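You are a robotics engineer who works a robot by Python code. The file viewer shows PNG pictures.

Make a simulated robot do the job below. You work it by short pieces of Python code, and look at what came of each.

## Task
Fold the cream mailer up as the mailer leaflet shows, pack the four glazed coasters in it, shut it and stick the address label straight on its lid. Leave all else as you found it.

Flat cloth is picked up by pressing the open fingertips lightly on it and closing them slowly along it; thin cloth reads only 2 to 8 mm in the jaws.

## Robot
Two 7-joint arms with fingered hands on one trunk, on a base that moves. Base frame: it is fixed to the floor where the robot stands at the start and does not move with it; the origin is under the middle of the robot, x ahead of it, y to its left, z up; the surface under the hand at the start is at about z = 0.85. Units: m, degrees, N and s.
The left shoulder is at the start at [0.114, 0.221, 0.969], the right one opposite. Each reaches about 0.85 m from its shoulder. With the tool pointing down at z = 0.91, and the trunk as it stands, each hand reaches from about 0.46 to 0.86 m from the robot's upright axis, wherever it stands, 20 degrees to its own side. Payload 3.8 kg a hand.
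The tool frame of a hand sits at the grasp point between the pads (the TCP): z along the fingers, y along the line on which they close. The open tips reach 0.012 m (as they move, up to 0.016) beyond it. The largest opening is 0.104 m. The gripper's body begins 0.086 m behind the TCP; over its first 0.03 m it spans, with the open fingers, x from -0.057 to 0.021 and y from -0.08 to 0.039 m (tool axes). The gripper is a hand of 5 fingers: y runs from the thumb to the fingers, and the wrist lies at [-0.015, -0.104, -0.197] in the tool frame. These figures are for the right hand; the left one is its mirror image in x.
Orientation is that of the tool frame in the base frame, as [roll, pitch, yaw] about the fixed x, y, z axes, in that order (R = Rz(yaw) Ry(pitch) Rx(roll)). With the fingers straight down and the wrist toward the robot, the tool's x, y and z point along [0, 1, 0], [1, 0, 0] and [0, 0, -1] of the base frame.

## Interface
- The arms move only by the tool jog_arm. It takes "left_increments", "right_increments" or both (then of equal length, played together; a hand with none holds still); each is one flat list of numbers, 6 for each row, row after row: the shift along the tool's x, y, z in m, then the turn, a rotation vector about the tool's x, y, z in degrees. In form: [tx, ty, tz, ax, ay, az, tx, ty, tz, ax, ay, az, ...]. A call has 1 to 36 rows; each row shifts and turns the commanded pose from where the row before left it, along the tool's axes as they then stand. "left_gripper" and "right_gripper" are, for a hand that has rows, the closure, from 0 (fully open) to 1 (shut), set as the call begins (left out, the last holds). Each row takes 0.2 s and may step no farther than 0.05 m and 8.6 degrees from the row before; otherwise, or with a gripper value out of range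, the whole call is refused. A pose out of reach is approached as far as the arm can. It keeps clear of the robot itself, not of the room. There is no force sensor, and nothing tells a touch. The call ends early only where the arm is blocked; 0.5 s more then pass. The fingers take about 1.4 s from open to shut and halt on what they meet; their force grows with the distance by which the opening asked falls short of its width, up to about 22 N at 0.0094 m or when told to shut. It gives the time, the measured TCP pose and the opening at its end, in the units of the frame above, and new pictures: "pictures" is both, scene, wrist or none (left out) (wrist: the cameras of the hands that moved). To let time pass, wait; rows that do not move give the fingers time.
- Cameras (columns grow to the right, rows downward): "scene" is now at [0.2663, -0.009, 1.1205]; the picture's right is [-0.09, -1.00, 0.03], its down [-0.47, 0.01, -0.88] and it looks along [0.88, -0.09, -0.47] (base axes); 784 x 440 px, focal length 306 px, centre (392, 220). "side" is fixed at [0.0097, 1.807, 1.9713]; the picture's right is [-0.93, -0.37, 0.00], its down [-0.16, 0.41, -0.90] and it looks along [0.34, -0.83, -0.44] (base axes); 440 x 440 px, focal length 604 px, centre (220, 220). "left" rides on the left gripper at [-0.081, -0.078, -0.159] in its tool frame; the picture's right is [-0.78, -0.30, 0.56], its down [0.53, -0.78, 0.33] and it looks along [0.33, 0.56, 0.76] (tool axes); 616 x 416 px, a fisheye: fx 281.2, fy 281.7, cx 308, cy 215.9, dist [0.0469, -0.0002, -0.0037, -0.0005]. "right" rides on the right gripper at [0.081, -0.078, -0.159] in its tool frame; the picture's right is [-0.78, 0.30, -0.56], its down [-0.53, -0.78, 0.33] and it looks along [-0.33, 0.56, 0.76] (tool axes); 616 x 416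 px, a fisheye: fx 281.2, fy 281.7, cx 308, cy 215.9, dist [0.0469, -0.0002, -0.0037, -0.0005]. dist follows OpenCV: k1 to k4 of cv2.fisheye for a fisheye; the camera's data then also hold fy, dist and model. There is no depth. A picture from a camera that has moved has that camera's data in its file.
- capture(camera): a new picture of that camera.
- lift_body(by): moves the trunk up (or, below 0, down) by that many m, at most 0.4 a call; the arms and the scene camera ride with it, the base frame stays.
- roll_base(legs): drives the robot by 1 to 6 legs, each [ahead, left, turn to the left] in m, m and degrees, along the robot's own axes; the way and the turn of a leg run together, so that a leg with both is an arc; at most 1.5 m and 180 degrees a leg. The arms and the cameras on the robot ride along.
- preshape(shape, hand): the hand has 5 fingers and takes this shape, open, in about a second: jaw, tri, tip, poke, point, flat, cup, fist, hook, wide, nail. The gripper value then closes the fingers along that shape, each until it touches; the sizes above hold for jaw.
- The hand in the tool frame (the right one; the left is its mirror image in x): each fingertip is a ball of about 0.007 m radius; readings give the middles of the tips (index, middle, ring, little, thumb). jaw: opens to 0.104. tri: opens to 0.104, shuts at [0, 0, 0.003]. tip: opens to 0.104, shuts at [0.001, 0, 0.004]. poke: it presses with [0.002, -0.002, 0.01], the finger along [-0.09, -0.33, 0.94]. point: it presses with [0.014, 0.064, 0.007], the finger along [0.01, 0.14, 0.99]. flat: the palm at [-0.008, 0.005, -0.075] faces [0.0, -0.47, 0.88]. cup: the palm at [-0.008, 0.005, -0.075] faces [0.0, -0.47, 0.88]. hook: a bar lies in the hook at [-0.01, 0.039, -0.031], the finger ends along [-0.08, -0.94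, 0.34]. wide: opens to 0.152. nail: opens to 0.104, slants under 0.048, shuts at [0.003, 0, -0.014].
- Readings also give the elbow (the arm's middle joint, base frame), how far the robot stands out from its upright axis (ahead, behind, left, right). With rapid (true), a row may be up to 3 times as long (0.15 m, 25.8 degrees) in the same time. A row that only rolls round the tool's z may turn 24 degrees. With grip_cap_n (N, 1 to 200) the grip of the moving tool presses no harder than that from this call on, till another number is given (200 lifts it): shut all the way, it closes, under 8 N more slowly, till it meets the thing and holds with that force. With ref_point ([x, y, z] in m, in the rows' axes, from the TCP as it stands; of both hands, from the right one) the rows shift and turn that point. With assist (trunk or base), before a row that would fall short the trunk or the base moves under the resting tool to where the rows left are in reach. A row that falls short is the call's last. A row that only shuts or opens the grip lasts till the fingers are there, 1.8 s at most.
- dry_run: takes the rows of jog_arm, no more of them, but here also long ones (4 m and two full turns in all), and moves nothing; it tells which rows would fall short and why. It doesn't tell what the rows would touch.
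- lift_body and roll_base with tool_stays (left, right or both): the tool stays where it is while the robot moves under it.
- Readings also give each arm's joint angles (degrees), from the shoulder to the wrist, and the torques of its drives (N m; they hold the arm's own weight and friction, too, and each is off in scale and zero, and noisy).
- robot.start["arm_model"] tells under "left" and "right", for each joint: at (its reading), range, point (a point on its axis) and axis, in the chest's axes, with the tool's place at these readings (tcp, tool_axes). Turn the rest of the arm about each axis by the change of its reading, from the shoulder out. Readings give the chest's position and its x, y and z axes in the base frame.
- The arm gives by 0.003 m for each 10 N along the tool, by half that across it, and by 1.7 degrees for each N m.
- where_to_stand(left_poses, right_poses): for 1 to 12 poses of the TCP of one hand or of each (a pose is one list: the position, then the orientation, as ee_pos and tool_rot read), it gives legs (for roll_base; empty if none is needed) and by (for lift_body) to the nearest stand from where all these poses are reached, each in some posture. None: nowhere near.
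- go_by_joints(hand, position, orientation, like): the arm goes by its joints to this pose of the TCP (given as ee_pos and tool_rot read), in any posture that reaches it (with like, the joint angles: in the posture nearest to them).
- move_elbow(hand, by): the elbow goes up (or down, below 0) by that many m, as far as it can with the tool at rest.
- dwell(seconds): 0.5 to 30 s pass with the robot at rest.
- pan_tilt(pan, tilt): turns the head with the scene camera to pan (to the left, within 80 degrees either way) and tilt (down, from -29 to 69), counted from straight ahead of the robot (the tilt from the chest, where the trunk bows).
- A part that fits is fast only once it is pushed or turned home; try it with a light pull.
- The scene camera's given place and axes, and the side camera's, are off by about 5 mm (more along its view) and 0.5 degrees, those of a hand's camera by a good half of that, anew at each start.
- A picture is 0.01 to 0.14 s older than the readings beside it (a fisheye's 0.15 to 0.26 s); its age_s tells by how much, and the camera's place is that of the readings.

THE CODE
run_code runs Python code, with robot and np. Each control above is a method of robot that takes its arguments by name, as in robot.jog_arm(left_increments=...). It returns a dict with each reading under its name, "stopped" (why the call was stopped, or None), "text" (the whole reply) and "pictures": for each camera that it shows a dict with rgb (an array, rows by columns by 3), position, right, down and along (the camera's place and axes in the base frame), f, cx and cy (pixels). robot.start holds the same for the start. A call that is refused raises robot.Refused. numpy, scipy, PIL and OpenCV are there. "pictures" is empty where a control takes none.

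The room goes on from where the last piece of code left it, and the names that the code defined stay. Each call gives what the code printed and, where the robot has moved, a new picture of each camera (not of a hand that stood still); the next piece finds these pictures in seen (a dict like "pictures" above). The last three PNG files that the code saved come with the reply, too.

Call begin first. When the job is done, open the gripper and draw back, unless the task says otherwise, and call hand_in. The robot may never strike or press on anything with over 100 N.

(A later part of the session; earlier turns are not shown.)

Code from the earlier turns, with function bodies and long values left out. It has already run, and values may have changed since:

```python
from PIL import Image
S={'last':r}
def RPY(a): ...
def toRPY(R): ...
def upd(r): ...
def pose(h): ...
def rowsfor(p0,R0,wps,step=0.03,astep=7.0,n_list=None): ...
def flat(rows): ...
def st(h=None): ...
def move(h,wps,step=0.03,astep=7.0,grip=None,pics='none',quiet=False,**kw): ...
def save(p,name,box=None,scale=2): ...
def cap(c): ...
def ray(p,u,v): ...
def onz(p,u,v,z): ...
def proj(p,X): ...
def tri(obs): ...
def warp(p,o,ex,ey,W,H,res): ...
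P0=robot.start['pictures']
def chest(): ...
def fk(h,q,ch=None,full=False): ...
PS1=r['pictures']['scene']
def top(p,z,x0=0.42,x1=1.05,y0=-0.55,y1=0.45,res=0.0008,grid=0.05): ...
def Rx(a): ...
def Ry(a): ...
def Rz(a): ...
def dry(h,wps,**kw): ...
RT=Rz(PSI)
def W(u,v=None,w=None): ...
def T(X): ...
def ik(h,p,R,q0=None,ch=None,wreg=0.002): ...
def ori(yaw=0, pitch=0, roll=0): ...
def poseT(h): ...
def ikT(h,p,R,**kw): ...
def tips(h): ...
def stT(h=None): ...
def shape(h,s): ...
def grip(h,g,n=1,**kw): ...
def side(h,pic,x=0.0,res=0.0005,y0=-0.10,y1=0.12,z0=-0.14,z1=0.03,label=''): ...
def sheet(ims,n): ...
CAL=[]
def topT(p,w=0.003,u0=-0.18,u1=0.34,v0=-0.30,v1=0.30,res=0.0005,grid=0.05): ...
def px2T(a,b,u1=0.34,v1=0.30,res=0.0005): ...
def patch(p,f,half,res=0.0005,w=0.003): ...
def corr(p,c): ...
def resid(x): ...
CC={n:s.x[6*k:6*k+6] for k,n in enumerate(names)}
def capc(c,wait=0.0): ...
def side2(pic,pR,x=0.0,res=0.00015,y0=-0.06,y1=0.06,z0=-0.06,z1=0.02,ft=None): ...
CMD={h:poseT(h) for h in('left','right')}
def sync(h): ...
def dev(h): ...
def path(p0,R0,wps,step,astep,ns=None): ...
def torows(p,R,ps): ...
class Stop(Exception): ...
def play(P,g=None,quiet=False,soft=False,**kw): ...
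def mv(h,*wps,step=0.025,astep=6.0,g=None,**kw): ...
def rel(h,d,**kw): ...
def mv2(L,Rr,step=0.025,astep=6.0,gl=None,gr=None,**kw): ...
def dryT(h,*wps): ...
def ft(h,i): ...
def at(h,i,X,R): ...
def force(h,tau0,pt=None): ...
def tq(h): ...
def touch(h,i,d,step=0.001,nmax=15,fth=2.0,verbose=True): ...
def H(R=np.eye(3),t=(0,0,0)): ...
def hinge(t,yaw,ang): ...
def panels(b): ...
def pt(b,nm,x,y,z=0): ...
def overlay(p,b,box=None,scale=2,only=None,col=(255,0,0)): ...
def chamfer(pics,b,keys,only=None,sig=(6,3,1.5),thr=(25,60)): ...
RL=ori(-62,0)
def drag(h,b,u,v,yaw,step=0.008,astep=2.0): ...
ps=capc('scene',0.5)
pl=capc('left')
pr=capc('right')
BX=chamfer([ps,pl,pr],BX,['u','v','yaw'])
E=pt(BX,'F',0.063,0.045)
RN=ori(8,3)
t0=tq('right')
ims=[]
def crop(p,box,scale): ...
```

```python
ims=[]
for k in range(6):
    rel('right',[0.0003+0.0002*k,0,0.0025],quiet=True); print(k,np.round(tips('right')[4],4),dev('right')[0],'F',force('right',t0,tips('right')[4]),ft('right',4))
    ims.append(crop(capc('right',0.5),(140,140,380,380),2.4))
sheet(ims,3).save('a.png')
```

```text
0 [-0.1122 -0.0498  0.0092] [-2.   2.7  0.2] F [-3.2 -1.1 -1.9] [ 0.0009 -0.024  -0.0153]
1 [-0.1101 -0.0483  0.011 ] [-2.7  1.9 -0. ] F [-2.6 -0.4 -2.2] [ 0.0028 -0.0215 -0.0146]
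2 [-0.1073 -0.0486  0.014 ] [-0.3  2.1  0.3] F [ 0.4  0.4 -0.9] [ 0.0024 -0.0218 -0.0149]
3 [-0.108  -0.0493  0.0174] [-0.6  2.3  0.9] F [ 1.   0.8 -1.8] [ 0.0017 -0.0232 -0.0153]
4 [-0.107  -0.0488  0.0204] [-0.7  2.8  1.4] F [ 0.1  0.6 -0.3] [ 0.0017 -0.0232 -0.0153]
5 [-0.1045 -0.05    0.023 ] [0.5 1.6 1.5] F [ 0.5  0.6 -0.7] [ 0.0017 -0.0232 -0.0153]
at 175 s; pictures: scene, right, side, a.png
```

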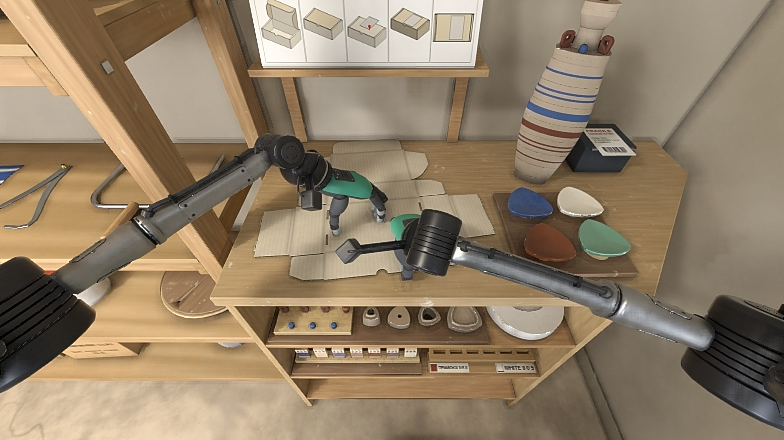

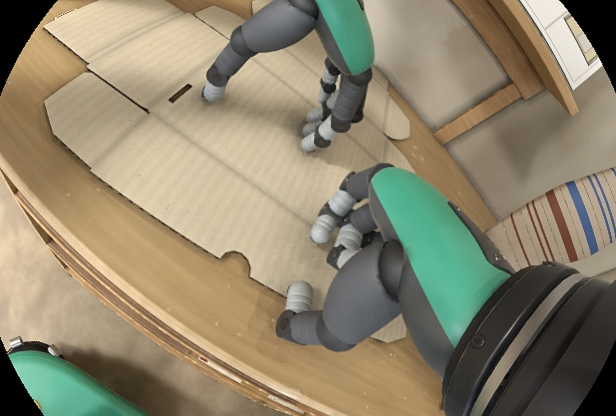

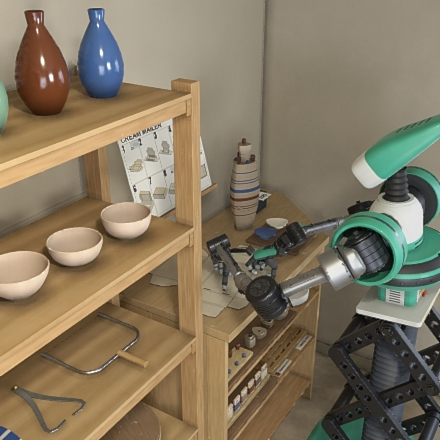

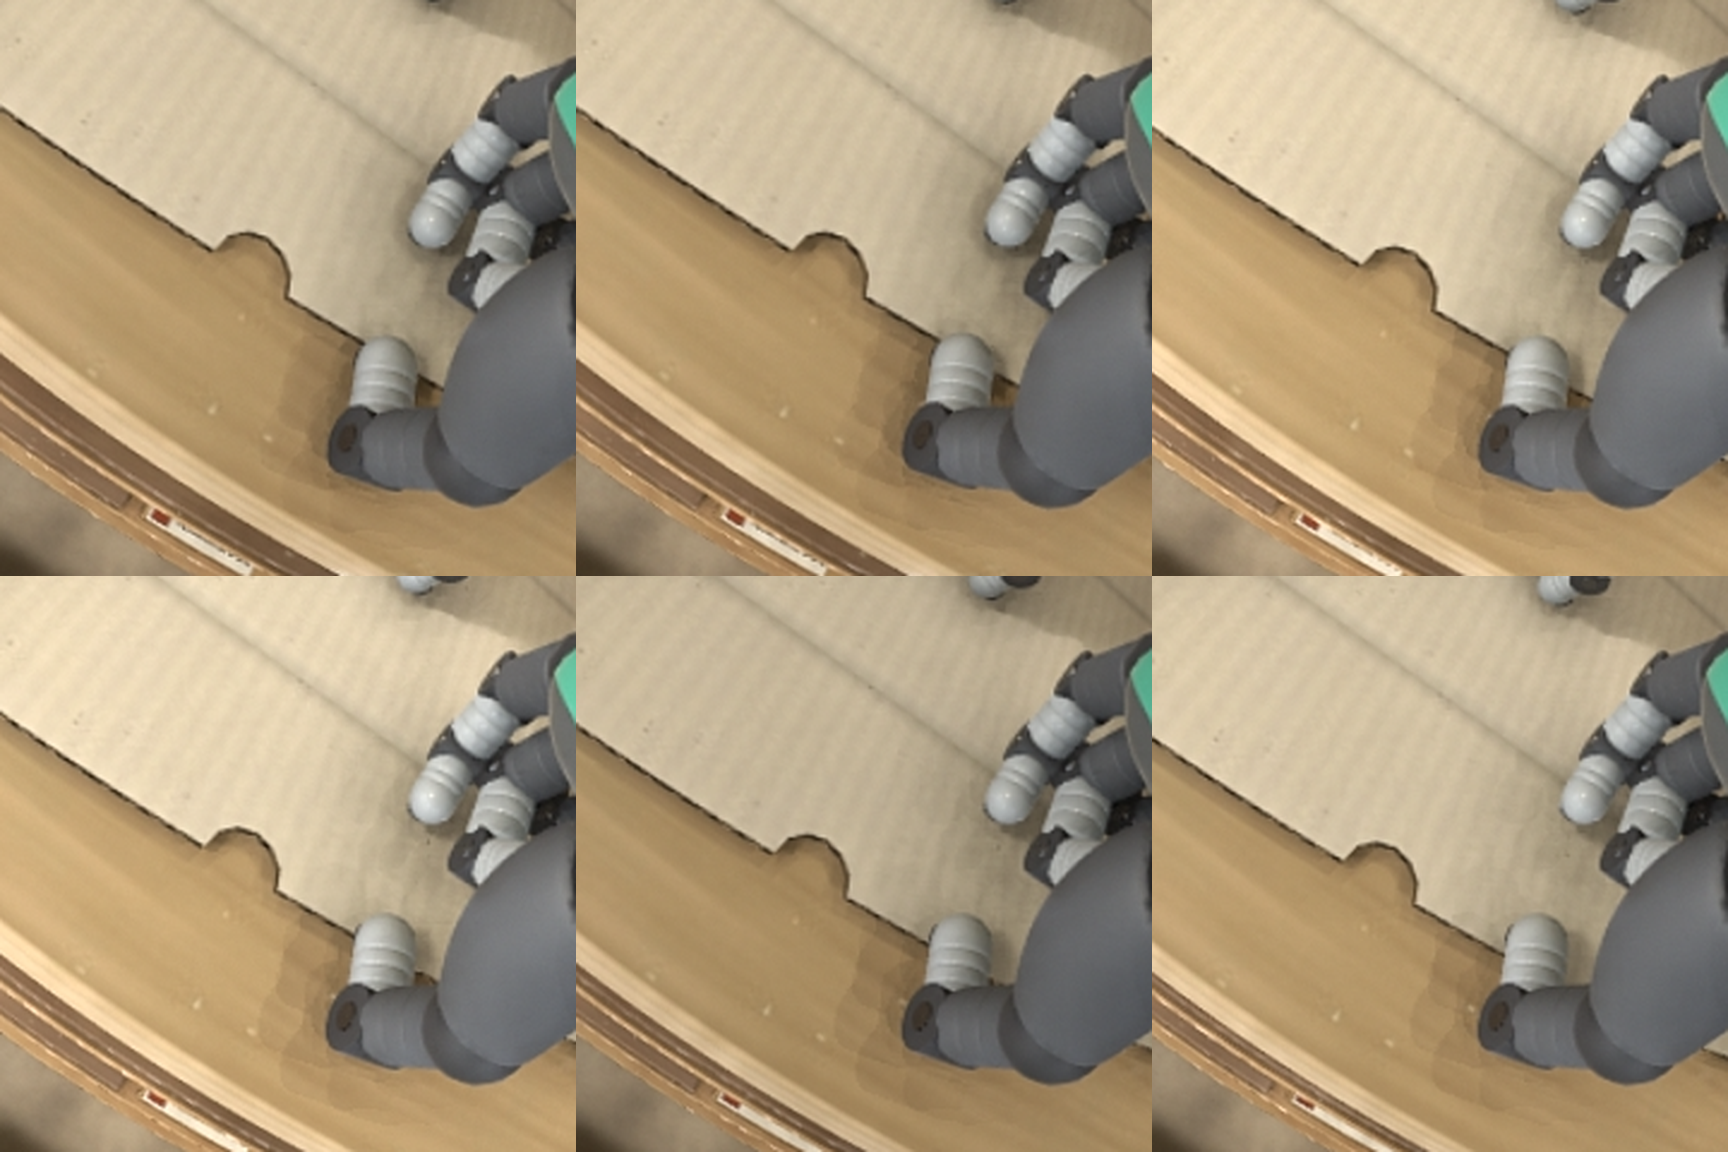

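```python
mv2([(CMD['left'][0]+[0,0,0.03],None)],[([-0.11,-0.2,0.12],ori(15,5))])
shape('left','wide'); grip('left',0.0); print(S['left_fingertips'])
ps=capc('scene',0.5);pl=capc('left');pr=capc('right')
BX=chamfer([ps,pl,pr],dict(BX,u=0.018,yaw=6),['u','v','yaw'])
def press(h,Fz=6,step=0.001,nmax=25,verbose=False):
    rel(h,[0,0,-step],quiet=True); t0=tq(h)
    for k in range(nmax):
        rel(h,[0,0,-step],quiet=True); F=force(h,t0)
        if verbose: print(np.round(CMD[h][0][2],4),dev(h)[0],F)
        if F[2]>Fz: break
    print(h,'pressed at',np.round(CMD[h][0],4),dev(h)[0],F,np.round(tips(h)[:,2],4)); return t0
RL=ori(-70,0)
mv('left',([0.02,0.01,0.03],RL),([0.02,0.01,0.008],RL)); print(tips('left'))
t0=press('left',5)
overlay(capc('right'),BX).save('a.png')
```

```text
l [0.0058 0.0416 0.0404] dev [ 0.7 -0.7  0.4] [-0.4  0.4  0.4] w 0.0794 q [ 61  34 -59  83  79 -62 -29]
r [-0.1102 -0.198   0.122 ] dev [-0.2  2.   2. ] [-0.4 -0.1 -0.3] w 0.0308 q [ 53  69 -54 136  45 -69  51]
[[-0.0064, 0.0819, -0.0137], [0.011, 0.0824, -0.0128], [0.0281, 0.0837, -0.0171], [0.0453, 0.0755, -0.0351], [-0.0002, -0.0841, -0.0148]]
{'u': 0.0206, 'v': 0.006, 'yaw': 7.1117} inl 0.41
l [0.0187 0.0108 0.0079] dev [-1.3  0.8 -0.1] [0.1 0.5 0.4] w 0.1518 q [ 61  26 -61  73  79 -62 -36]
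[[ 0.04134749 -0.06824864  0.02121534]
 [ 0.05782254 -0.06265005  0.02019129]
 [ 0.07433875 -0.05791872  0.02436494]
 [ 0.08697744 -0.04392803  0.04189445]
 [-0.01068877  0.08949852  0.02314117]]
left pressed at [ 0.02   0.01  -0.009] [-0.4  0.1  3.7] [ 1.3 -1.   5.3] [0.0094 0.0097 0.0128 0.0303 0.0085]
at 188 s; pictures: scene, right, left, side, a.png
```

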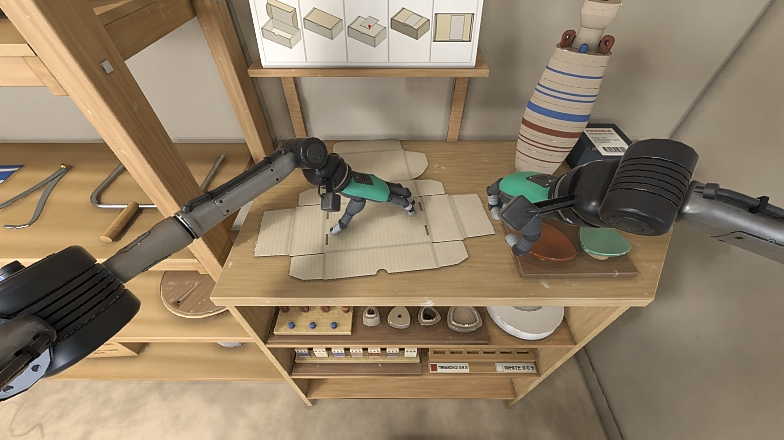

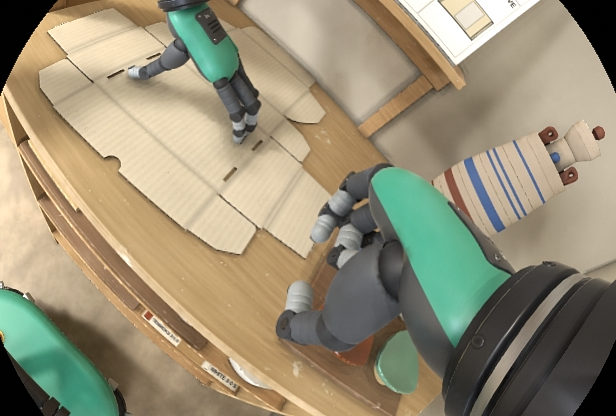

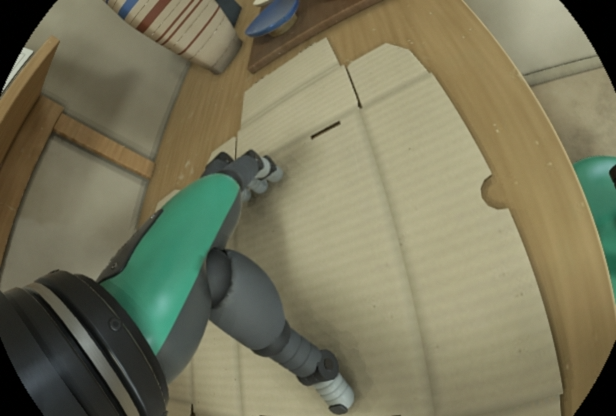

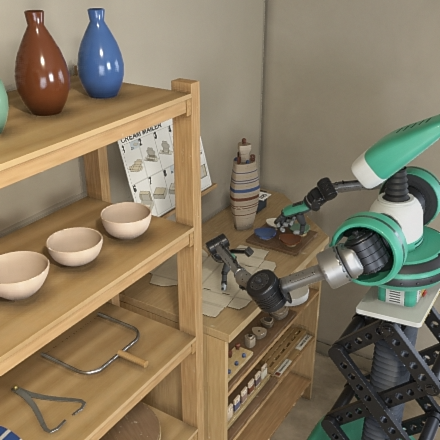

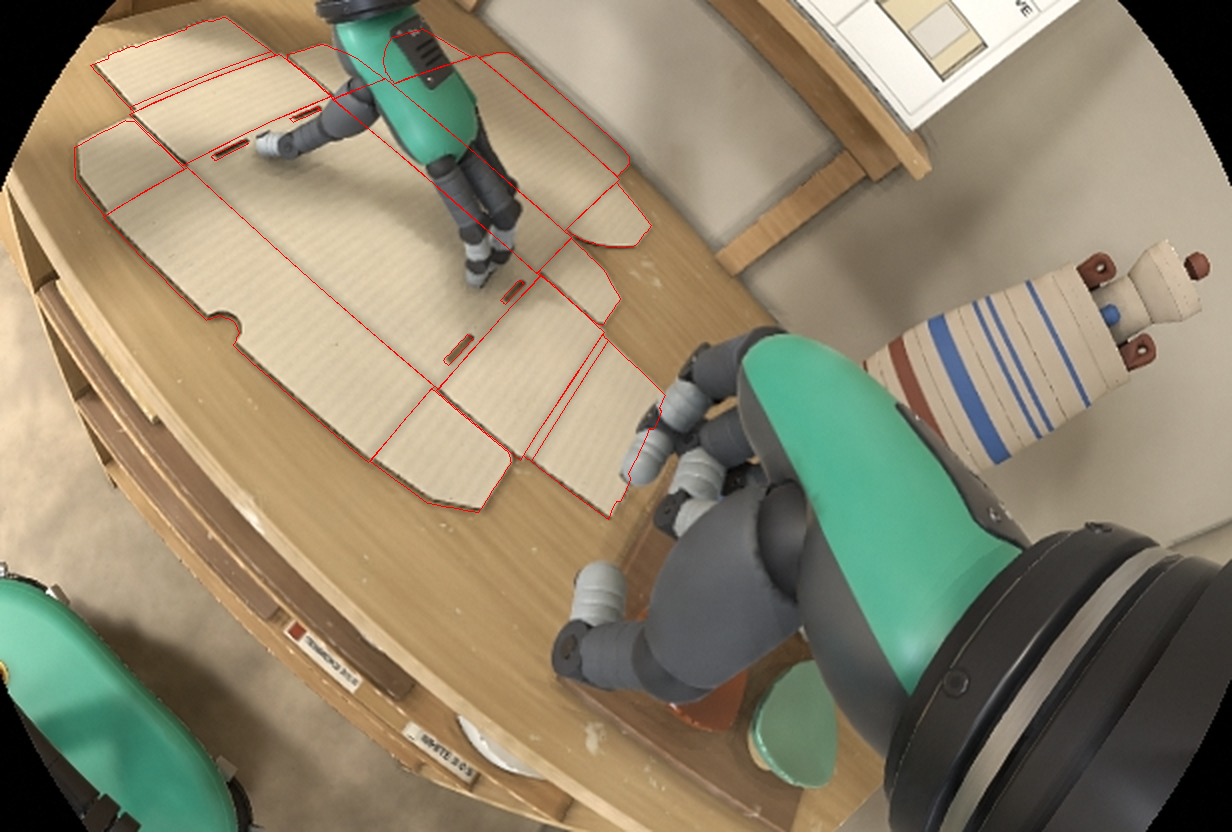

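```python
BX=drag('left',BX,-0.01,0.005,0.0)
print(force('left',t0))
def look(keys=('u','v','yaw'),cams=('scene','left','right'),only=None,**init):
    global BX,PIC
    upd(robot.dwell(seconds=0.5)); PIC={c:capc(c) for c in cams}
    BX=dict(BX,**init)
    if keys: BX=chamfer(list(PIC.values()),BX,list(keys),only=only)
look(); overlay(PIC['right'],BX).save('a.png')
```

```text
l [-0.0103  0.0071 -0.0036] dev [-0.2 -2.   5.4] [-0.7 -0.2  0.6] w 0.1517 q [ 58  28 -60  77  81 -62 -43]
[ 3.8 -1.3  5.3]
{'u': -0.0036, 'v': -0.0012, 'yaw': -2.627} inl 0.18
at 190 s; pictures: scene, left, side, a.png
```

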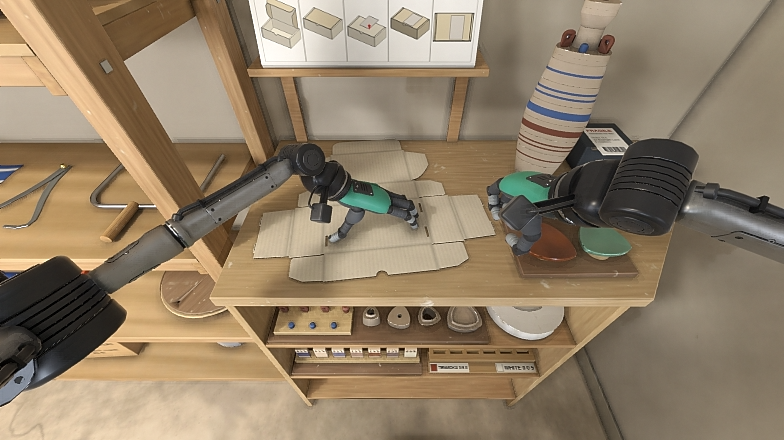

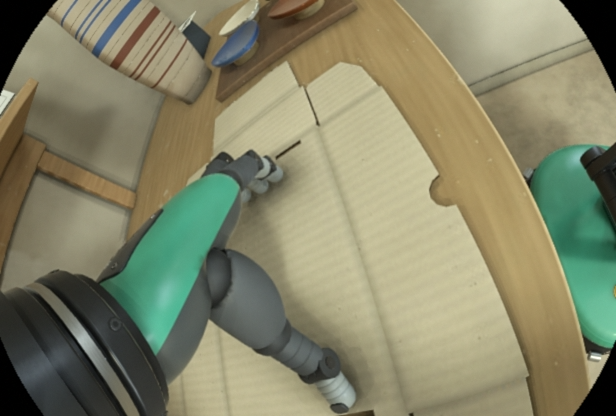

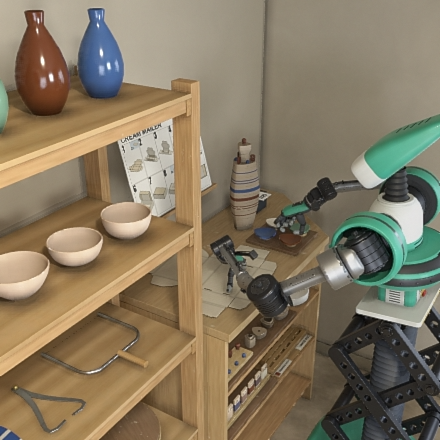

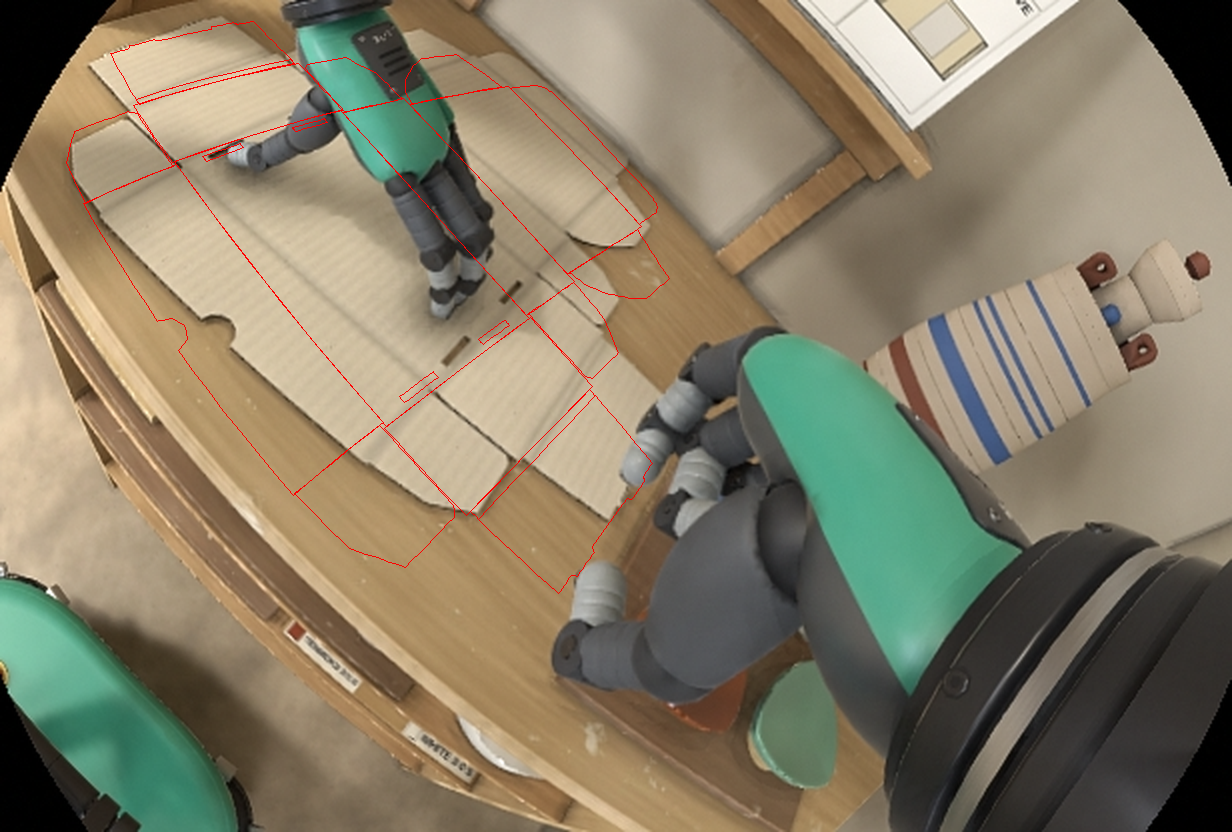

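```python
rel('left',[0,0,0.06])
look(u=0.019,v=0.006,yaw=7)
def boxd(X,lo,hi): return np.linalg.norm(np.maximum(0,np.maximum(np.array(lo)-X,X-np.array(hi))),axis=-1)
def spheres(h,p,R,pts=None):
    s=1 if h=='right' else -1
    loc=[((-0.015,-0.104,-0.197),0.05),((-0.015,-0.071,-0.153),0.04),((-0.015,-0.04,-0.12),0.035),((0.0,0.015,-0.085),0.022),((-0.038,0.01,-0.085),0.022),((0.081,-0.083,-0.165),0.028),((0.04,-0.08,-0.16),0.015)]
    out=[(p+R@[s*a[0],a[1],a[2]],r) for a,r in loc]
    out+=[(p+R@np.array(t),0.009) for t in S[h+'_fingertips']]
    if pts is not None:
        e,w=T(pts[3]),T(pts[5]); out+=[(e,0.06)]+[(e+(w-e)*f,0.035) for f in(0.25,0.45,0.65,0.85)]
    return out
def clear(h,p,R,q0=None,pr=True):
    q,e,ea,pts=ik(h,W(p),RT@R,q0); sp=spheres(h,np.array(p,float),R,pts); X=np.array([s[0] for s in sp]); r=np.array([s[1] for s in sp])
    d=dict(shelf=boxd(X,[-0.065,0.318,-1],[1,2,2]),ledge=boxd(X,[0.225,-0.225,0.19],[1,0.27,0.235]),leaf=boxd(X,[0.25,-0.2,0.23],[1,0.25,0.55]),
           vase=np.hypot(np.maximum(0,np.hypot(X[:,0]-0.176,X[:,1]+0.37)-0.075),np.maximum(0,X[:,2]-0.38)),coast=boxd(X,[-0.115,-0.48,0],[0.11,-0.262,0.045]),table=boxd(X,[-0.158,-0.8,-1],[0.33,0.287,0]))
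    d={k:round(float((v-r).min()),3) for k,v in d.items()}
    if pr: print(h[0],'q',np.round(q).astype(int),'err',round(e*1000,1),round(ea,1),'elb',np.round(T(pts[3]),2),d)
    return q,sp
def pair(L,Rr):
    _,a=clear('left',*L);_,b=clear('right',*Rr)
    print('hand-hand',round(min(np.linalg.norm(x-y)-r1-r2 for x,r1 in a for y,r2 in b),3))
c1=corr(CAL[5],CC['right'])
sheet([topT(p,w=0.04,u0=-0.14,u1=0.14,v0=-0.5,v1=-0.22,res=0.0005,grid=0.02) for p in [corr(P0['right'],CC['right']),corr(PS1,CC['scene']),corr(CAL[6],CC['scene'])]],3).save('a.png')
shape('left','nail');grip('left',0.7)
RLn=ori(5,-5);RRn=ori(10,-5)
EL=pt(BX,'iL',0.02,-0.064);ER=pt(BX,'iR',0.02,0.064);print(EL,ER)
pair(at('left',0,EL+[0.012,0,0.007],RLn),at('right',0,ER+[0.012,0,0.007],RRn))
pair(at('left',0,[-0.04,0.2,0.008],RLn),at('right',0,[-0.04,-0.2,0.008],RRn))
```

```text
l [-0.0108  0.0095  0.0533] dev [-0.7  0.5  2.3] [-0.2  0.3  0.5] w 0.1519 q [ 63  30 -60  82  83 -67 -37]
{'u': 0.0177, 'v': 0.0059, 'yaw': 7.1388} inl 0.38
[0.05659773 0.21031861 0.0015    ] [ 0.10581001 -0.18261161  0.0015    ]
l q [ 50  41 -49  86  37 -68  40] err 0.0 0.0 elb [-0.34  0.37  0.2 ] {'shelf': 0.046, 'ledge': 0.17, 'leaf': 0.214, 'vase': 0.426, 'coast': 0.376, 'table': -0.0}
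r q [ 63  30 -63  69  48 -60  26] err 0.0 0.0 elb [-0.28 -0.37  0.22] {'shelf': 0.411, 'ledge': 0.131, 'leaf': 0.177, 'vase': 0.061, 'coast': 0.031, 'table': -0.0}
hand-hand 0.19
l q [ 32  53 -42 113  32 -74  51] err 0.0 0.0 elb [-0.41  0.41  0.19] {'shelf': 0.057, 'ledge': 0.266, 'leaf': 0.305, 'vase': 0.466, 'coast': 0.367, 'table': -0.001}
r q [ 49  55 -62 112  40 -65  47] err 0.0 0.0 elb [-0.37 -0.48  0.22] {'shelf': 0.435, 'ledge': 0.264, 'leaf': 0.305, 'vase': 0.154, 'coast': 0.015, 'table': -0.001}
hand-hand 0.196
at 195 s; pictures: scene, left, side, a.png
```

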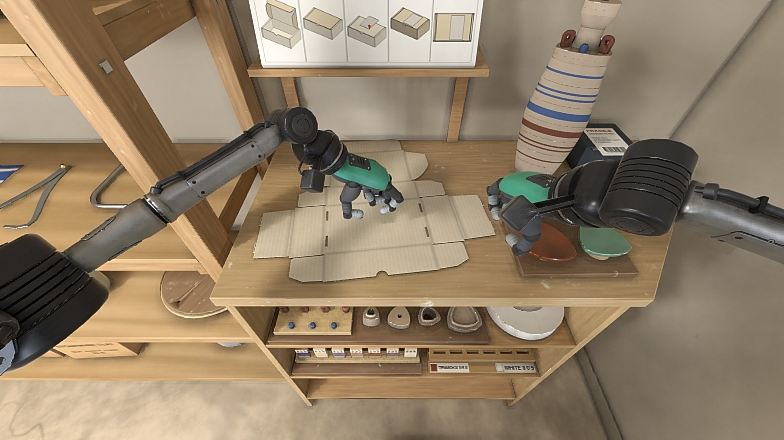

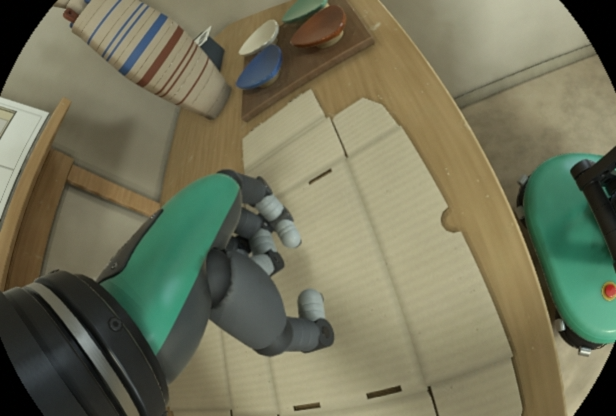

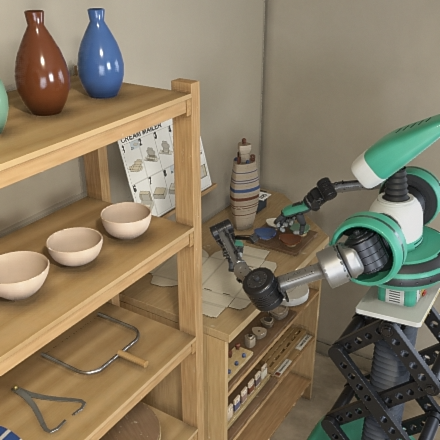

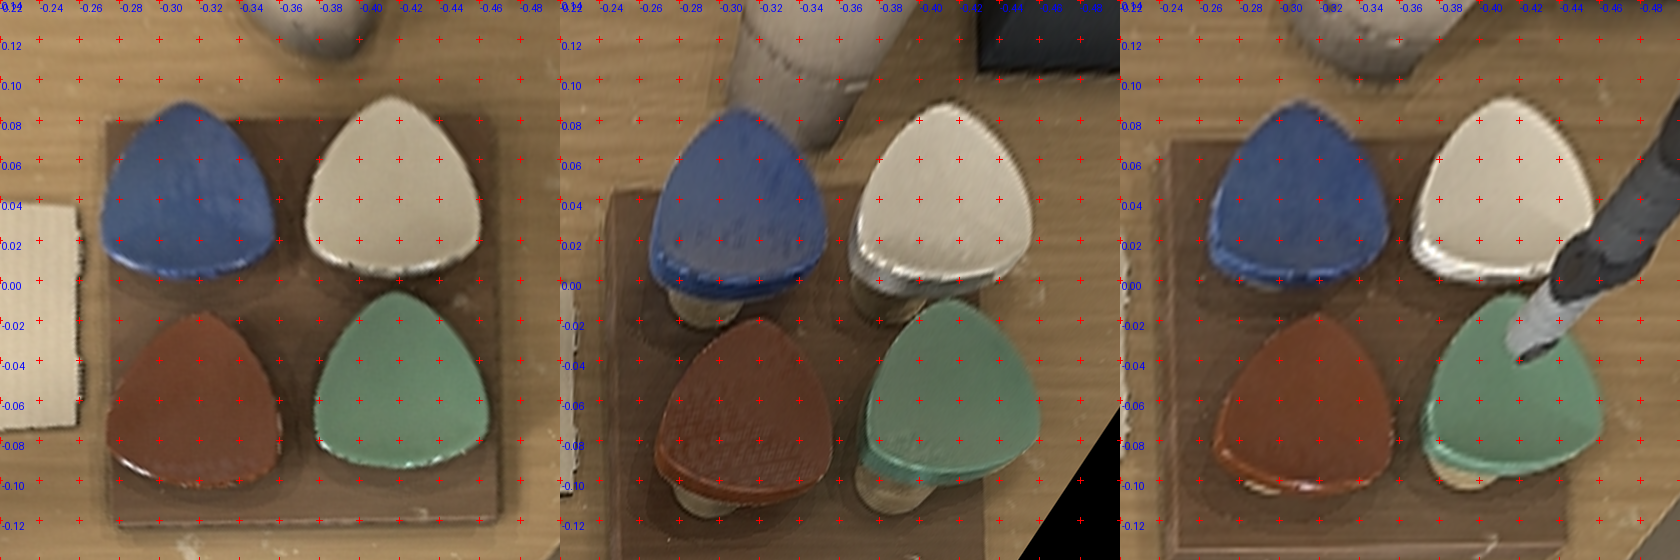

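```python
a=EL+[0.014,0,0];b=ER+[0.014,0,0]
def z(X,w): return np.array([X[0],X[1],w],float)
mv2([at('left',0,z(a,0.07),RLn),at('left',0,z(a,0.014),RLn)],[at('right',0,z(b,0.09),RRn),at('right',0,z(b,0.014),RRn)])
tl,tr=tq('left'),tq('right')
mv2([at('left',0,z(a,0.0075),RLn)],[at('right',0,z(b,0.0075),RRn)],step=0.002)
print(force('left',tl),force('right',tr),tips('left')[[0,4]],tips('right')[[0,4]])
mv2([at('left',0,[0.05,0.208,0.0075],RLn)],[at('right',0,[0.05,-0.192,0.0075],RRn)],step=0.006)
print(force('left',tl),force('right',tr))
look(u=-0.019,v=0.008,yaw=0); overlay(PIC['scene'],BX,(220,110,560,340),4).save('a.png')
```

```text
l [0.0457 0.209  0.002 ] dev [-2.1 -1.   0.4] [-0.3  0.3  0.1] w 0.0313 q [ 56  45 -59  87  42 -66  44]
r [ 0.0978 -0.1858  0.0032] dev [-0.   2.6  2.2] [-0.2 -0.1 -0.3] w 0.0308 q [ 64  30 -63  70  47 -61  28]
l [ 0.0464  0.2089 -0.0042] dev [-1.3 -1.1  0.7] [-0.3  0.3  0.1] w 0.0311 q [ 56  44 -59  86  42 -65  44]
r [ 0.0985 -0.1876 -0.0023] dev [0.7 0.8 3.2] [-0.2 -0.1 -0.3] w 0.0308 q [ 64  30 -63  69  47 -60  27]
[-0.4  0.1  0.7] [ 0.1 -0.   0.2] [[0.06932004 0.20932506 0.00805239]
 [0.02450855 0.20505178 0.013234  ]] [[ 0.120524   -0.18188433  0.01070237]
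 [ 0.07668898 -0.18956515  0.01491972]]
l [ 0.0269  0.2081 -0.0039] dev [-0.3  0.4  1. ] [-0.4 -0.1  0.1] w 0.0318 q [ 54  47 -58  92  41 -66  47]
r [ 0.0281 -0.1965 -0.0034] dev [0.2 1.3 2.1] [-0.3 -0.1 -0.3] w 0.0306 q [ 56  42 -62  91  43 -64  37]
[ 1.5 -0.3  3.3] [-0.1  0.2  2. ]
{'u': -0.0168, 'v': 0.0128, 'yaw': 0.0858} inl 0.24
at 204 s; pictures: scene, right, left, side, a.png
```

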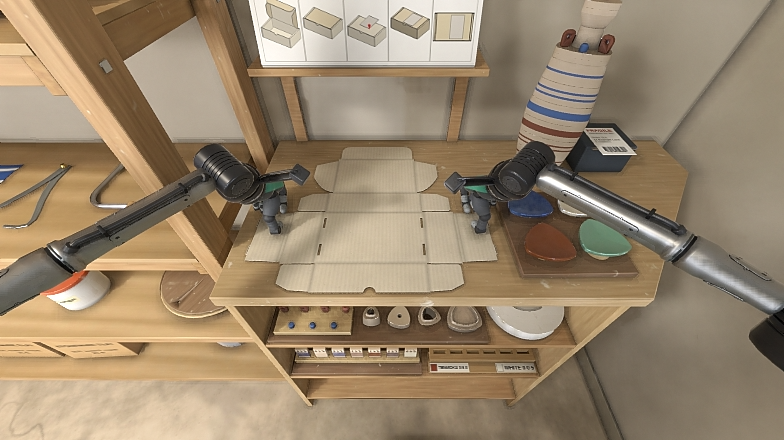

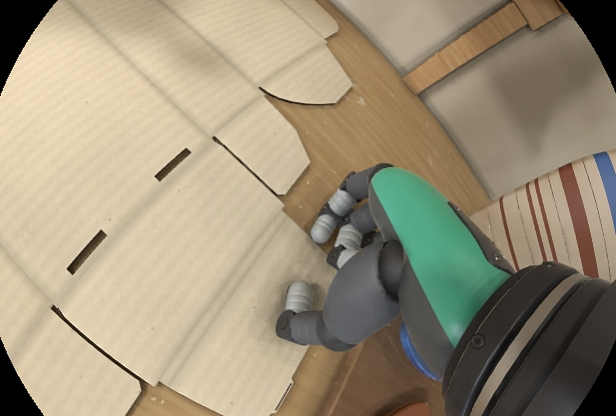

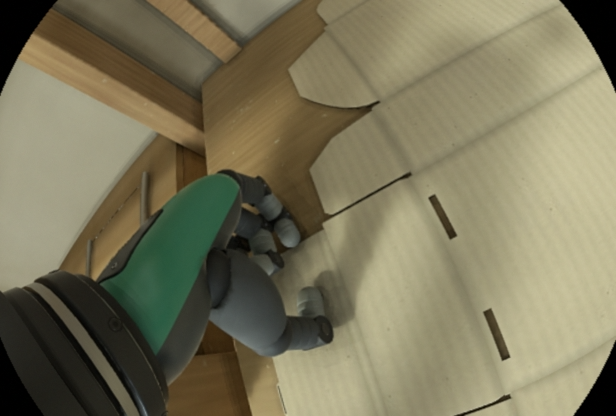

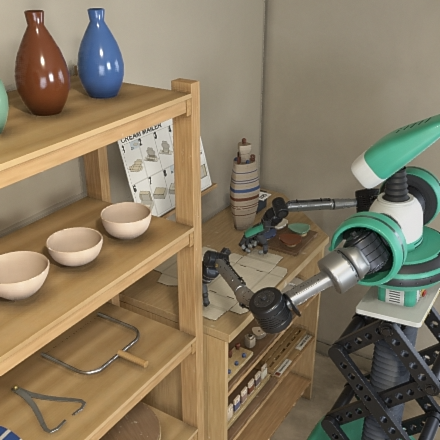

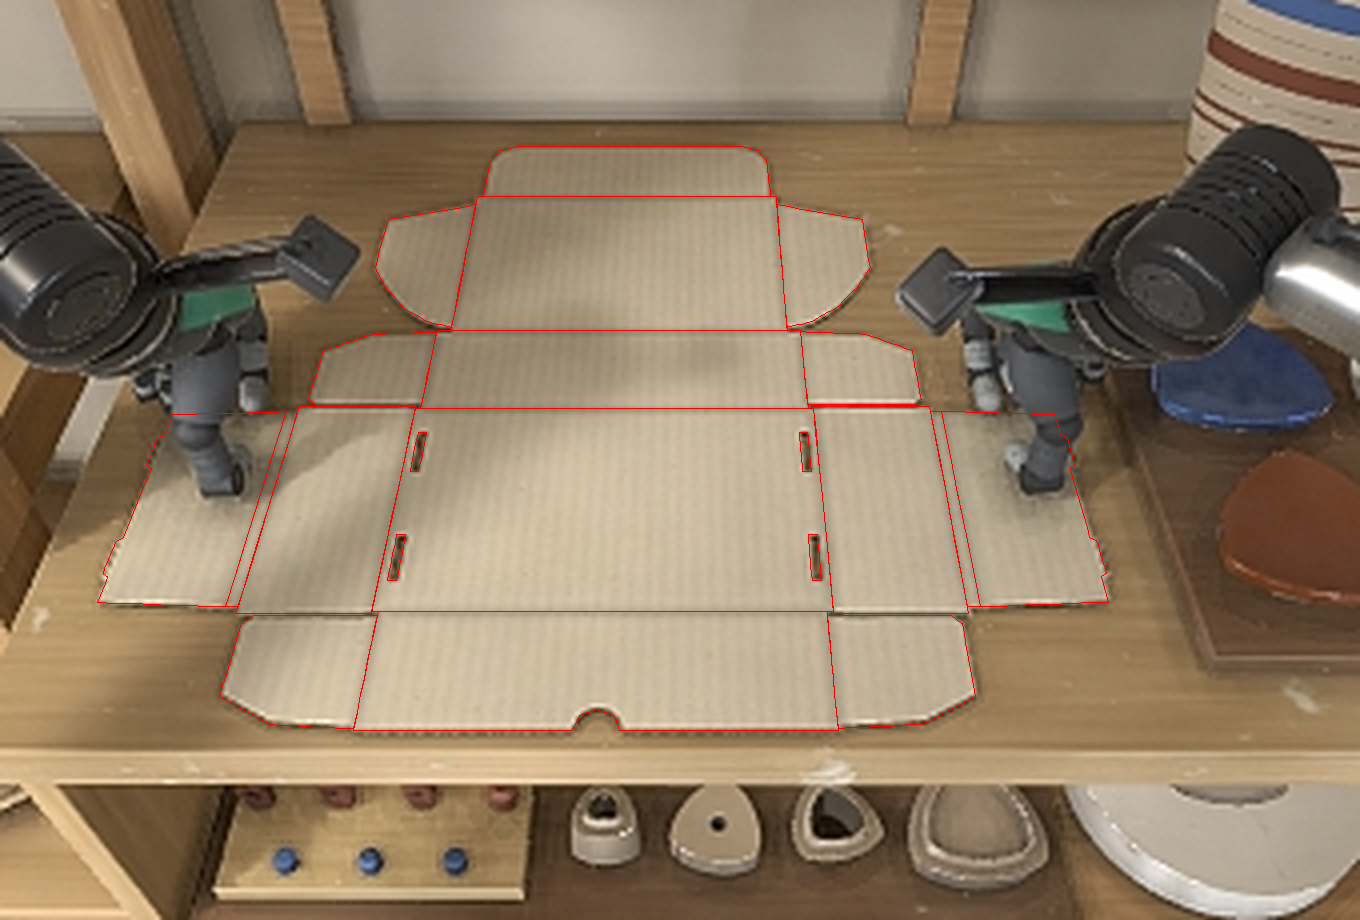

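```python
mv2([at('left',0,[-0.045,0.208,0.0075],RLn)],[at('right',0,[-0.045,-0.192,0.0075],RRn)],step=0.008)
mv2([(CMD['left'][0]+[0.004,0,0],None),(CMD['left'][0]+[0.004,0,0.08],None)],[(CMD['right'][0]+[0.004,0,0],None),(CMD['right'][0]+[0.004,0,0.08],None)])
look(u=-0.112); overlay(PIC['scene'],BX,(200,150,580,420),4).save('a.png')
```

```text
l [-0.0682  0.2061 -0.0041] dev [ 0.6 -2.6  0.5] [-0.3  0.2  0.1] w 0.0309 q [ 45  62 -59 115  38 -67  59]
r [-0.0691 -0.1958 -0.0041] dev [-0.4  1.9  0.8] [-0.4 -0.1 -0.2] w 0.0309 q [ 49  55 -63 114  38 -67  49]
l [-0.0645  0.2072  0.0754] dev [ 0.3 -1.5 -0. ] [-0.4  0.2  0.1] w 0.0309 q [ 51  63 -53 119  47 -77  55]
r [-0.0627 -0.1945  0.0753] dev [2.1 3.2 0.2] [-0.4 -0.1 -0.2] w 0.0307 q [ 55  55 -58 118  47 -76  47]
{'u': -0.1134, 'v': 0.0115, 'yaw': 0.1655} inl 0.28
at 209 s; pictures: scene, right, left, side, a.png
```

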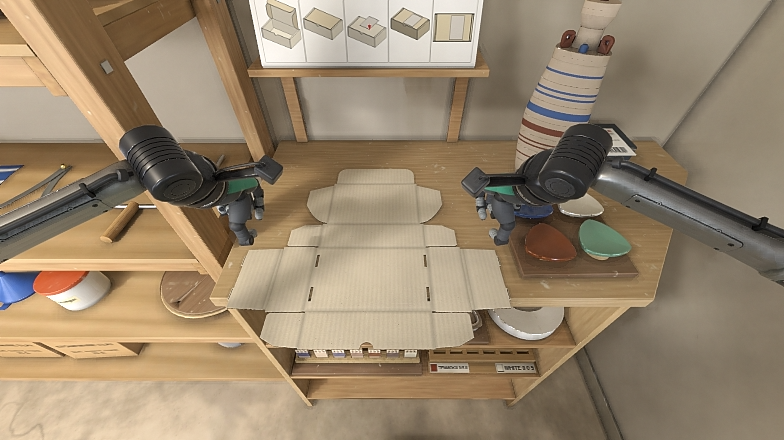

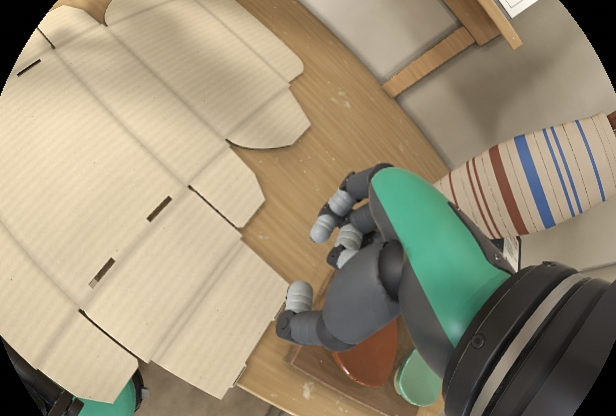

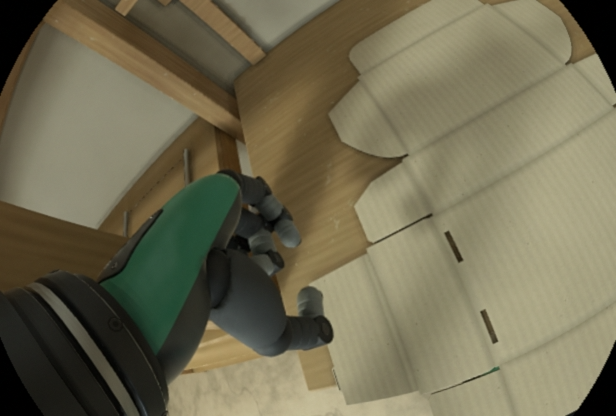

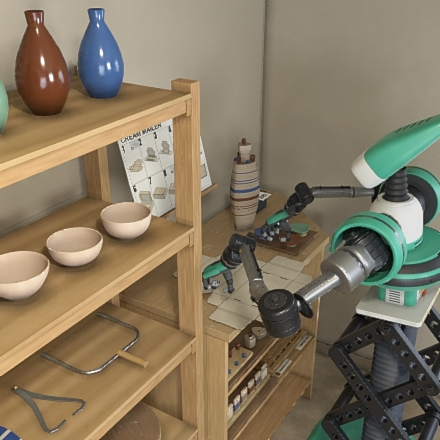

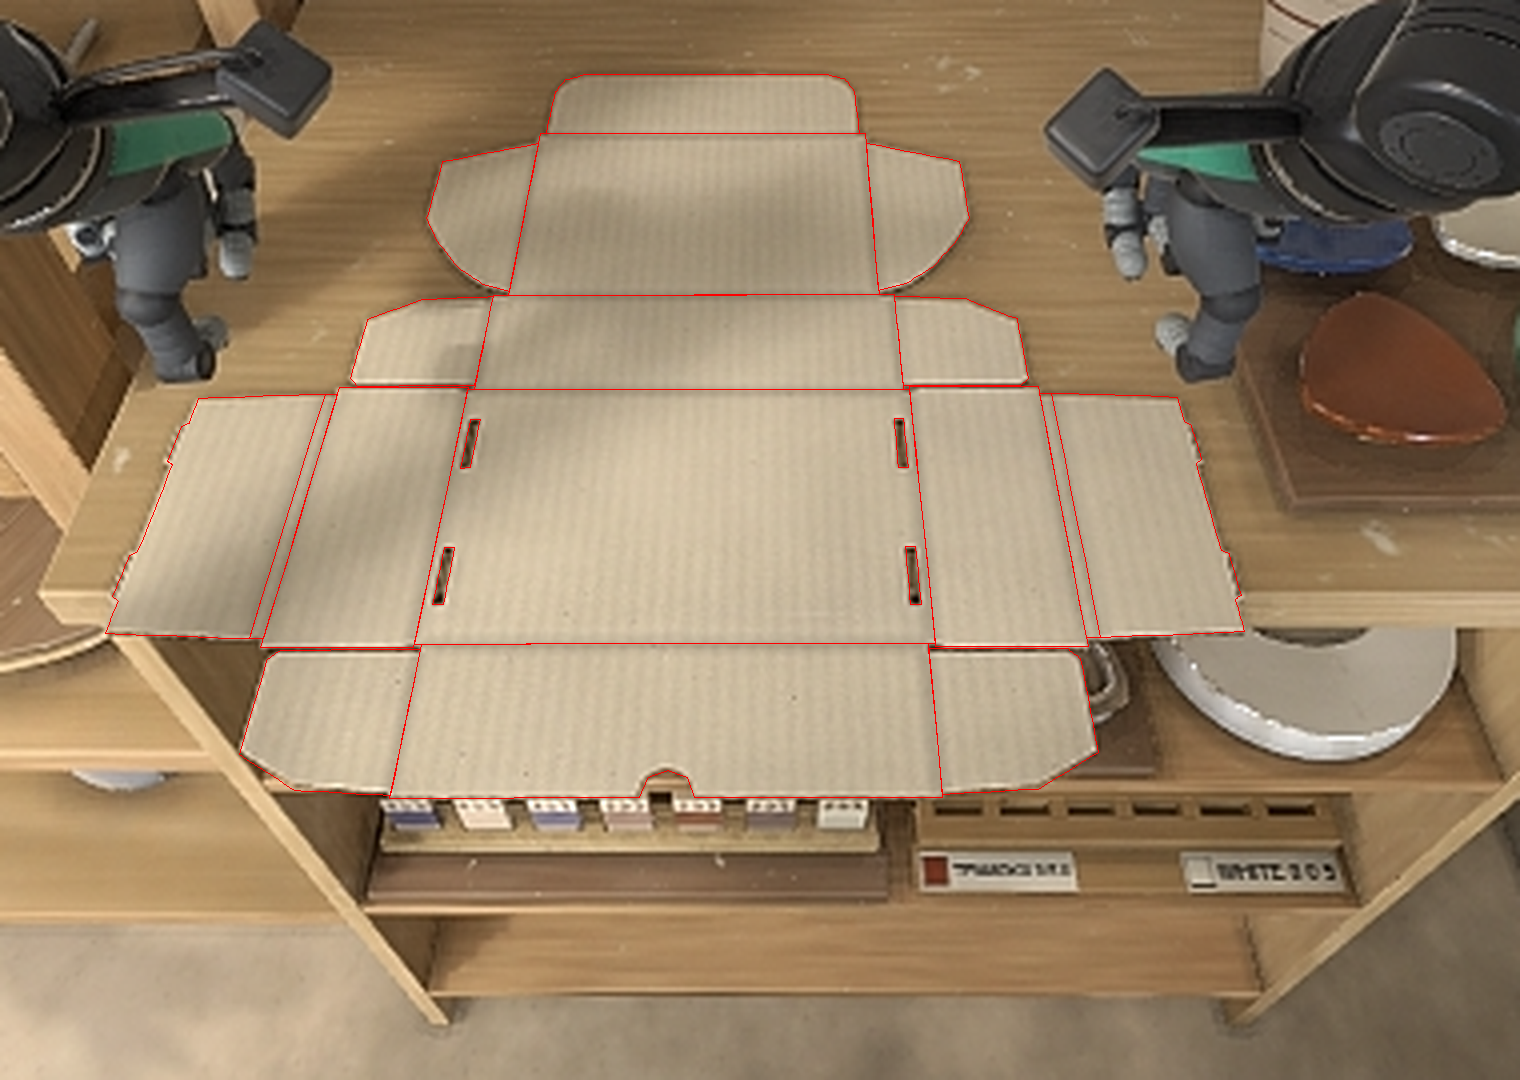

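```python
CMD['right']=(CMD['right'][0]+[0.0005,0.002,0.001],CMD['right'][1]); CMD['left']=(CMD['left'][0]+[-0.0004,-0.0007,0.0],CMD['left'][1])
shape('left','jaw');grip('left',0.25); grip('right',0.55)
RL=ori(-62,0); RN=ori(20,22)
def onpanel(nm,x,y,n,**ang): return pt(dict(BX,**ang),nm,x,y,n)
def fw(th,r=0.053): return at('right',4,onpanel('F',r,0.06,-0.010,F=th),RN)
for th in(0,60,135): pair(([-0.085,0.06,0.012],RL),fw(th))
mv('left',([-0.085,0.06,0.06],RL),([-0.085,0.06,0.019],RL)); tL=press('left',7)
a=fw(0)[0]
mv('right',(a+[-0.03,0,0.10],RN),(a+[-0.025,0,-0.005],RN),(a+[0,0,-0.005],RN)); print(tips('right'))
```

```text
l q [ 49  48 -58 107  70 -57 -15] err 0.0 0.0 elb [-0.35  0.39  0.21] {'shelf': 0.118, 'ledge': 0.265, 'leaf': 0.303, 'vase': 0.371, 'coast': 0.27, 'table': -0.001}
r q [ 30  45 -80 134 -24 -69  74] err 0.0 0.0 elb [-0.41 -0.44  0.15] {'shelf': 0.357, 'ledge': 0.428, 'leaf': 0.464, 'vase': 0.384, 'coast': 0.183, 'table': 0.018}
hand-hand 0.102
l q [ 49  48 -58 107  70 -57 -15] err 0.0 0.0 elb [-0.35  0.39  0.21] {'shelf': 0.118, 'ledge': 0.265, 'leaf': 0.303, 'vase': 0.371, 'coast': 0.27, 'table': -0.001}
r q [ 36  45 -76 139 -14 -73  69] err 0.0 0.0 elb [-0.39 -0.44  0.16] {'shelf': 0.352, 'ledge': 0.398, 'leaf': 0.432, 'vase': 0.37, 'coast': 0.189, 'table': 0.057}
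hand-hand 0.087
l q [ 49  48 -58 107  70 -57 -15] err 0.0 0.0 elb [-0.35  0.39  0.21] {'shelf': 0.118, 'ledge': 0.265, 'leaf': 0.303, 'vase': 0.371, 'coast': 0.27, 'table': -0.001}
r q [ 40  42 -70 129  -4 -67  65] err 0.0 0.0 elb [-0.37 -0.43  0.16] {'shelf': 0.34, 'ledge': 0.334, 'leaf': 0.368, 'vase': 0.321, 'coast': 0.177, 'table': 0.037}
hand-hand 0.052
l [-0.0861  0.061   0.02  ] dev [-1.1  1.   1. ] [-0.1  0.3  0.3] w 0.0772 q [ 52  50 -61 108  71 -56 -13]
left pressed at [-0.085  0.06   0.009] [ 0.5 -0.5  6. ] [ 0.1 -0.2  7.5] [0.0117 0.0113 0.0151 0.0287 0.0108]
r [-0.1654 -0.0958  0.0857] dev [ 35.7 -57.7 100.6] [-3.   9.6 -4. ] w 0.0464 q [ 46  53 -67 144  15 -80  66]
[[-0.13984486 -0.08746828  0.10639564]
 [-0.17621631 -0.10855356  0.13110129]
 [-0.17584949 -0.12489796  0.13816994]
 [-0.17556961 -0.13658531  0.14488617]
 [-0.19743801 -0.10406265  0.0930496 ]]
at 222 s; pictures: scene, right, left, side
```

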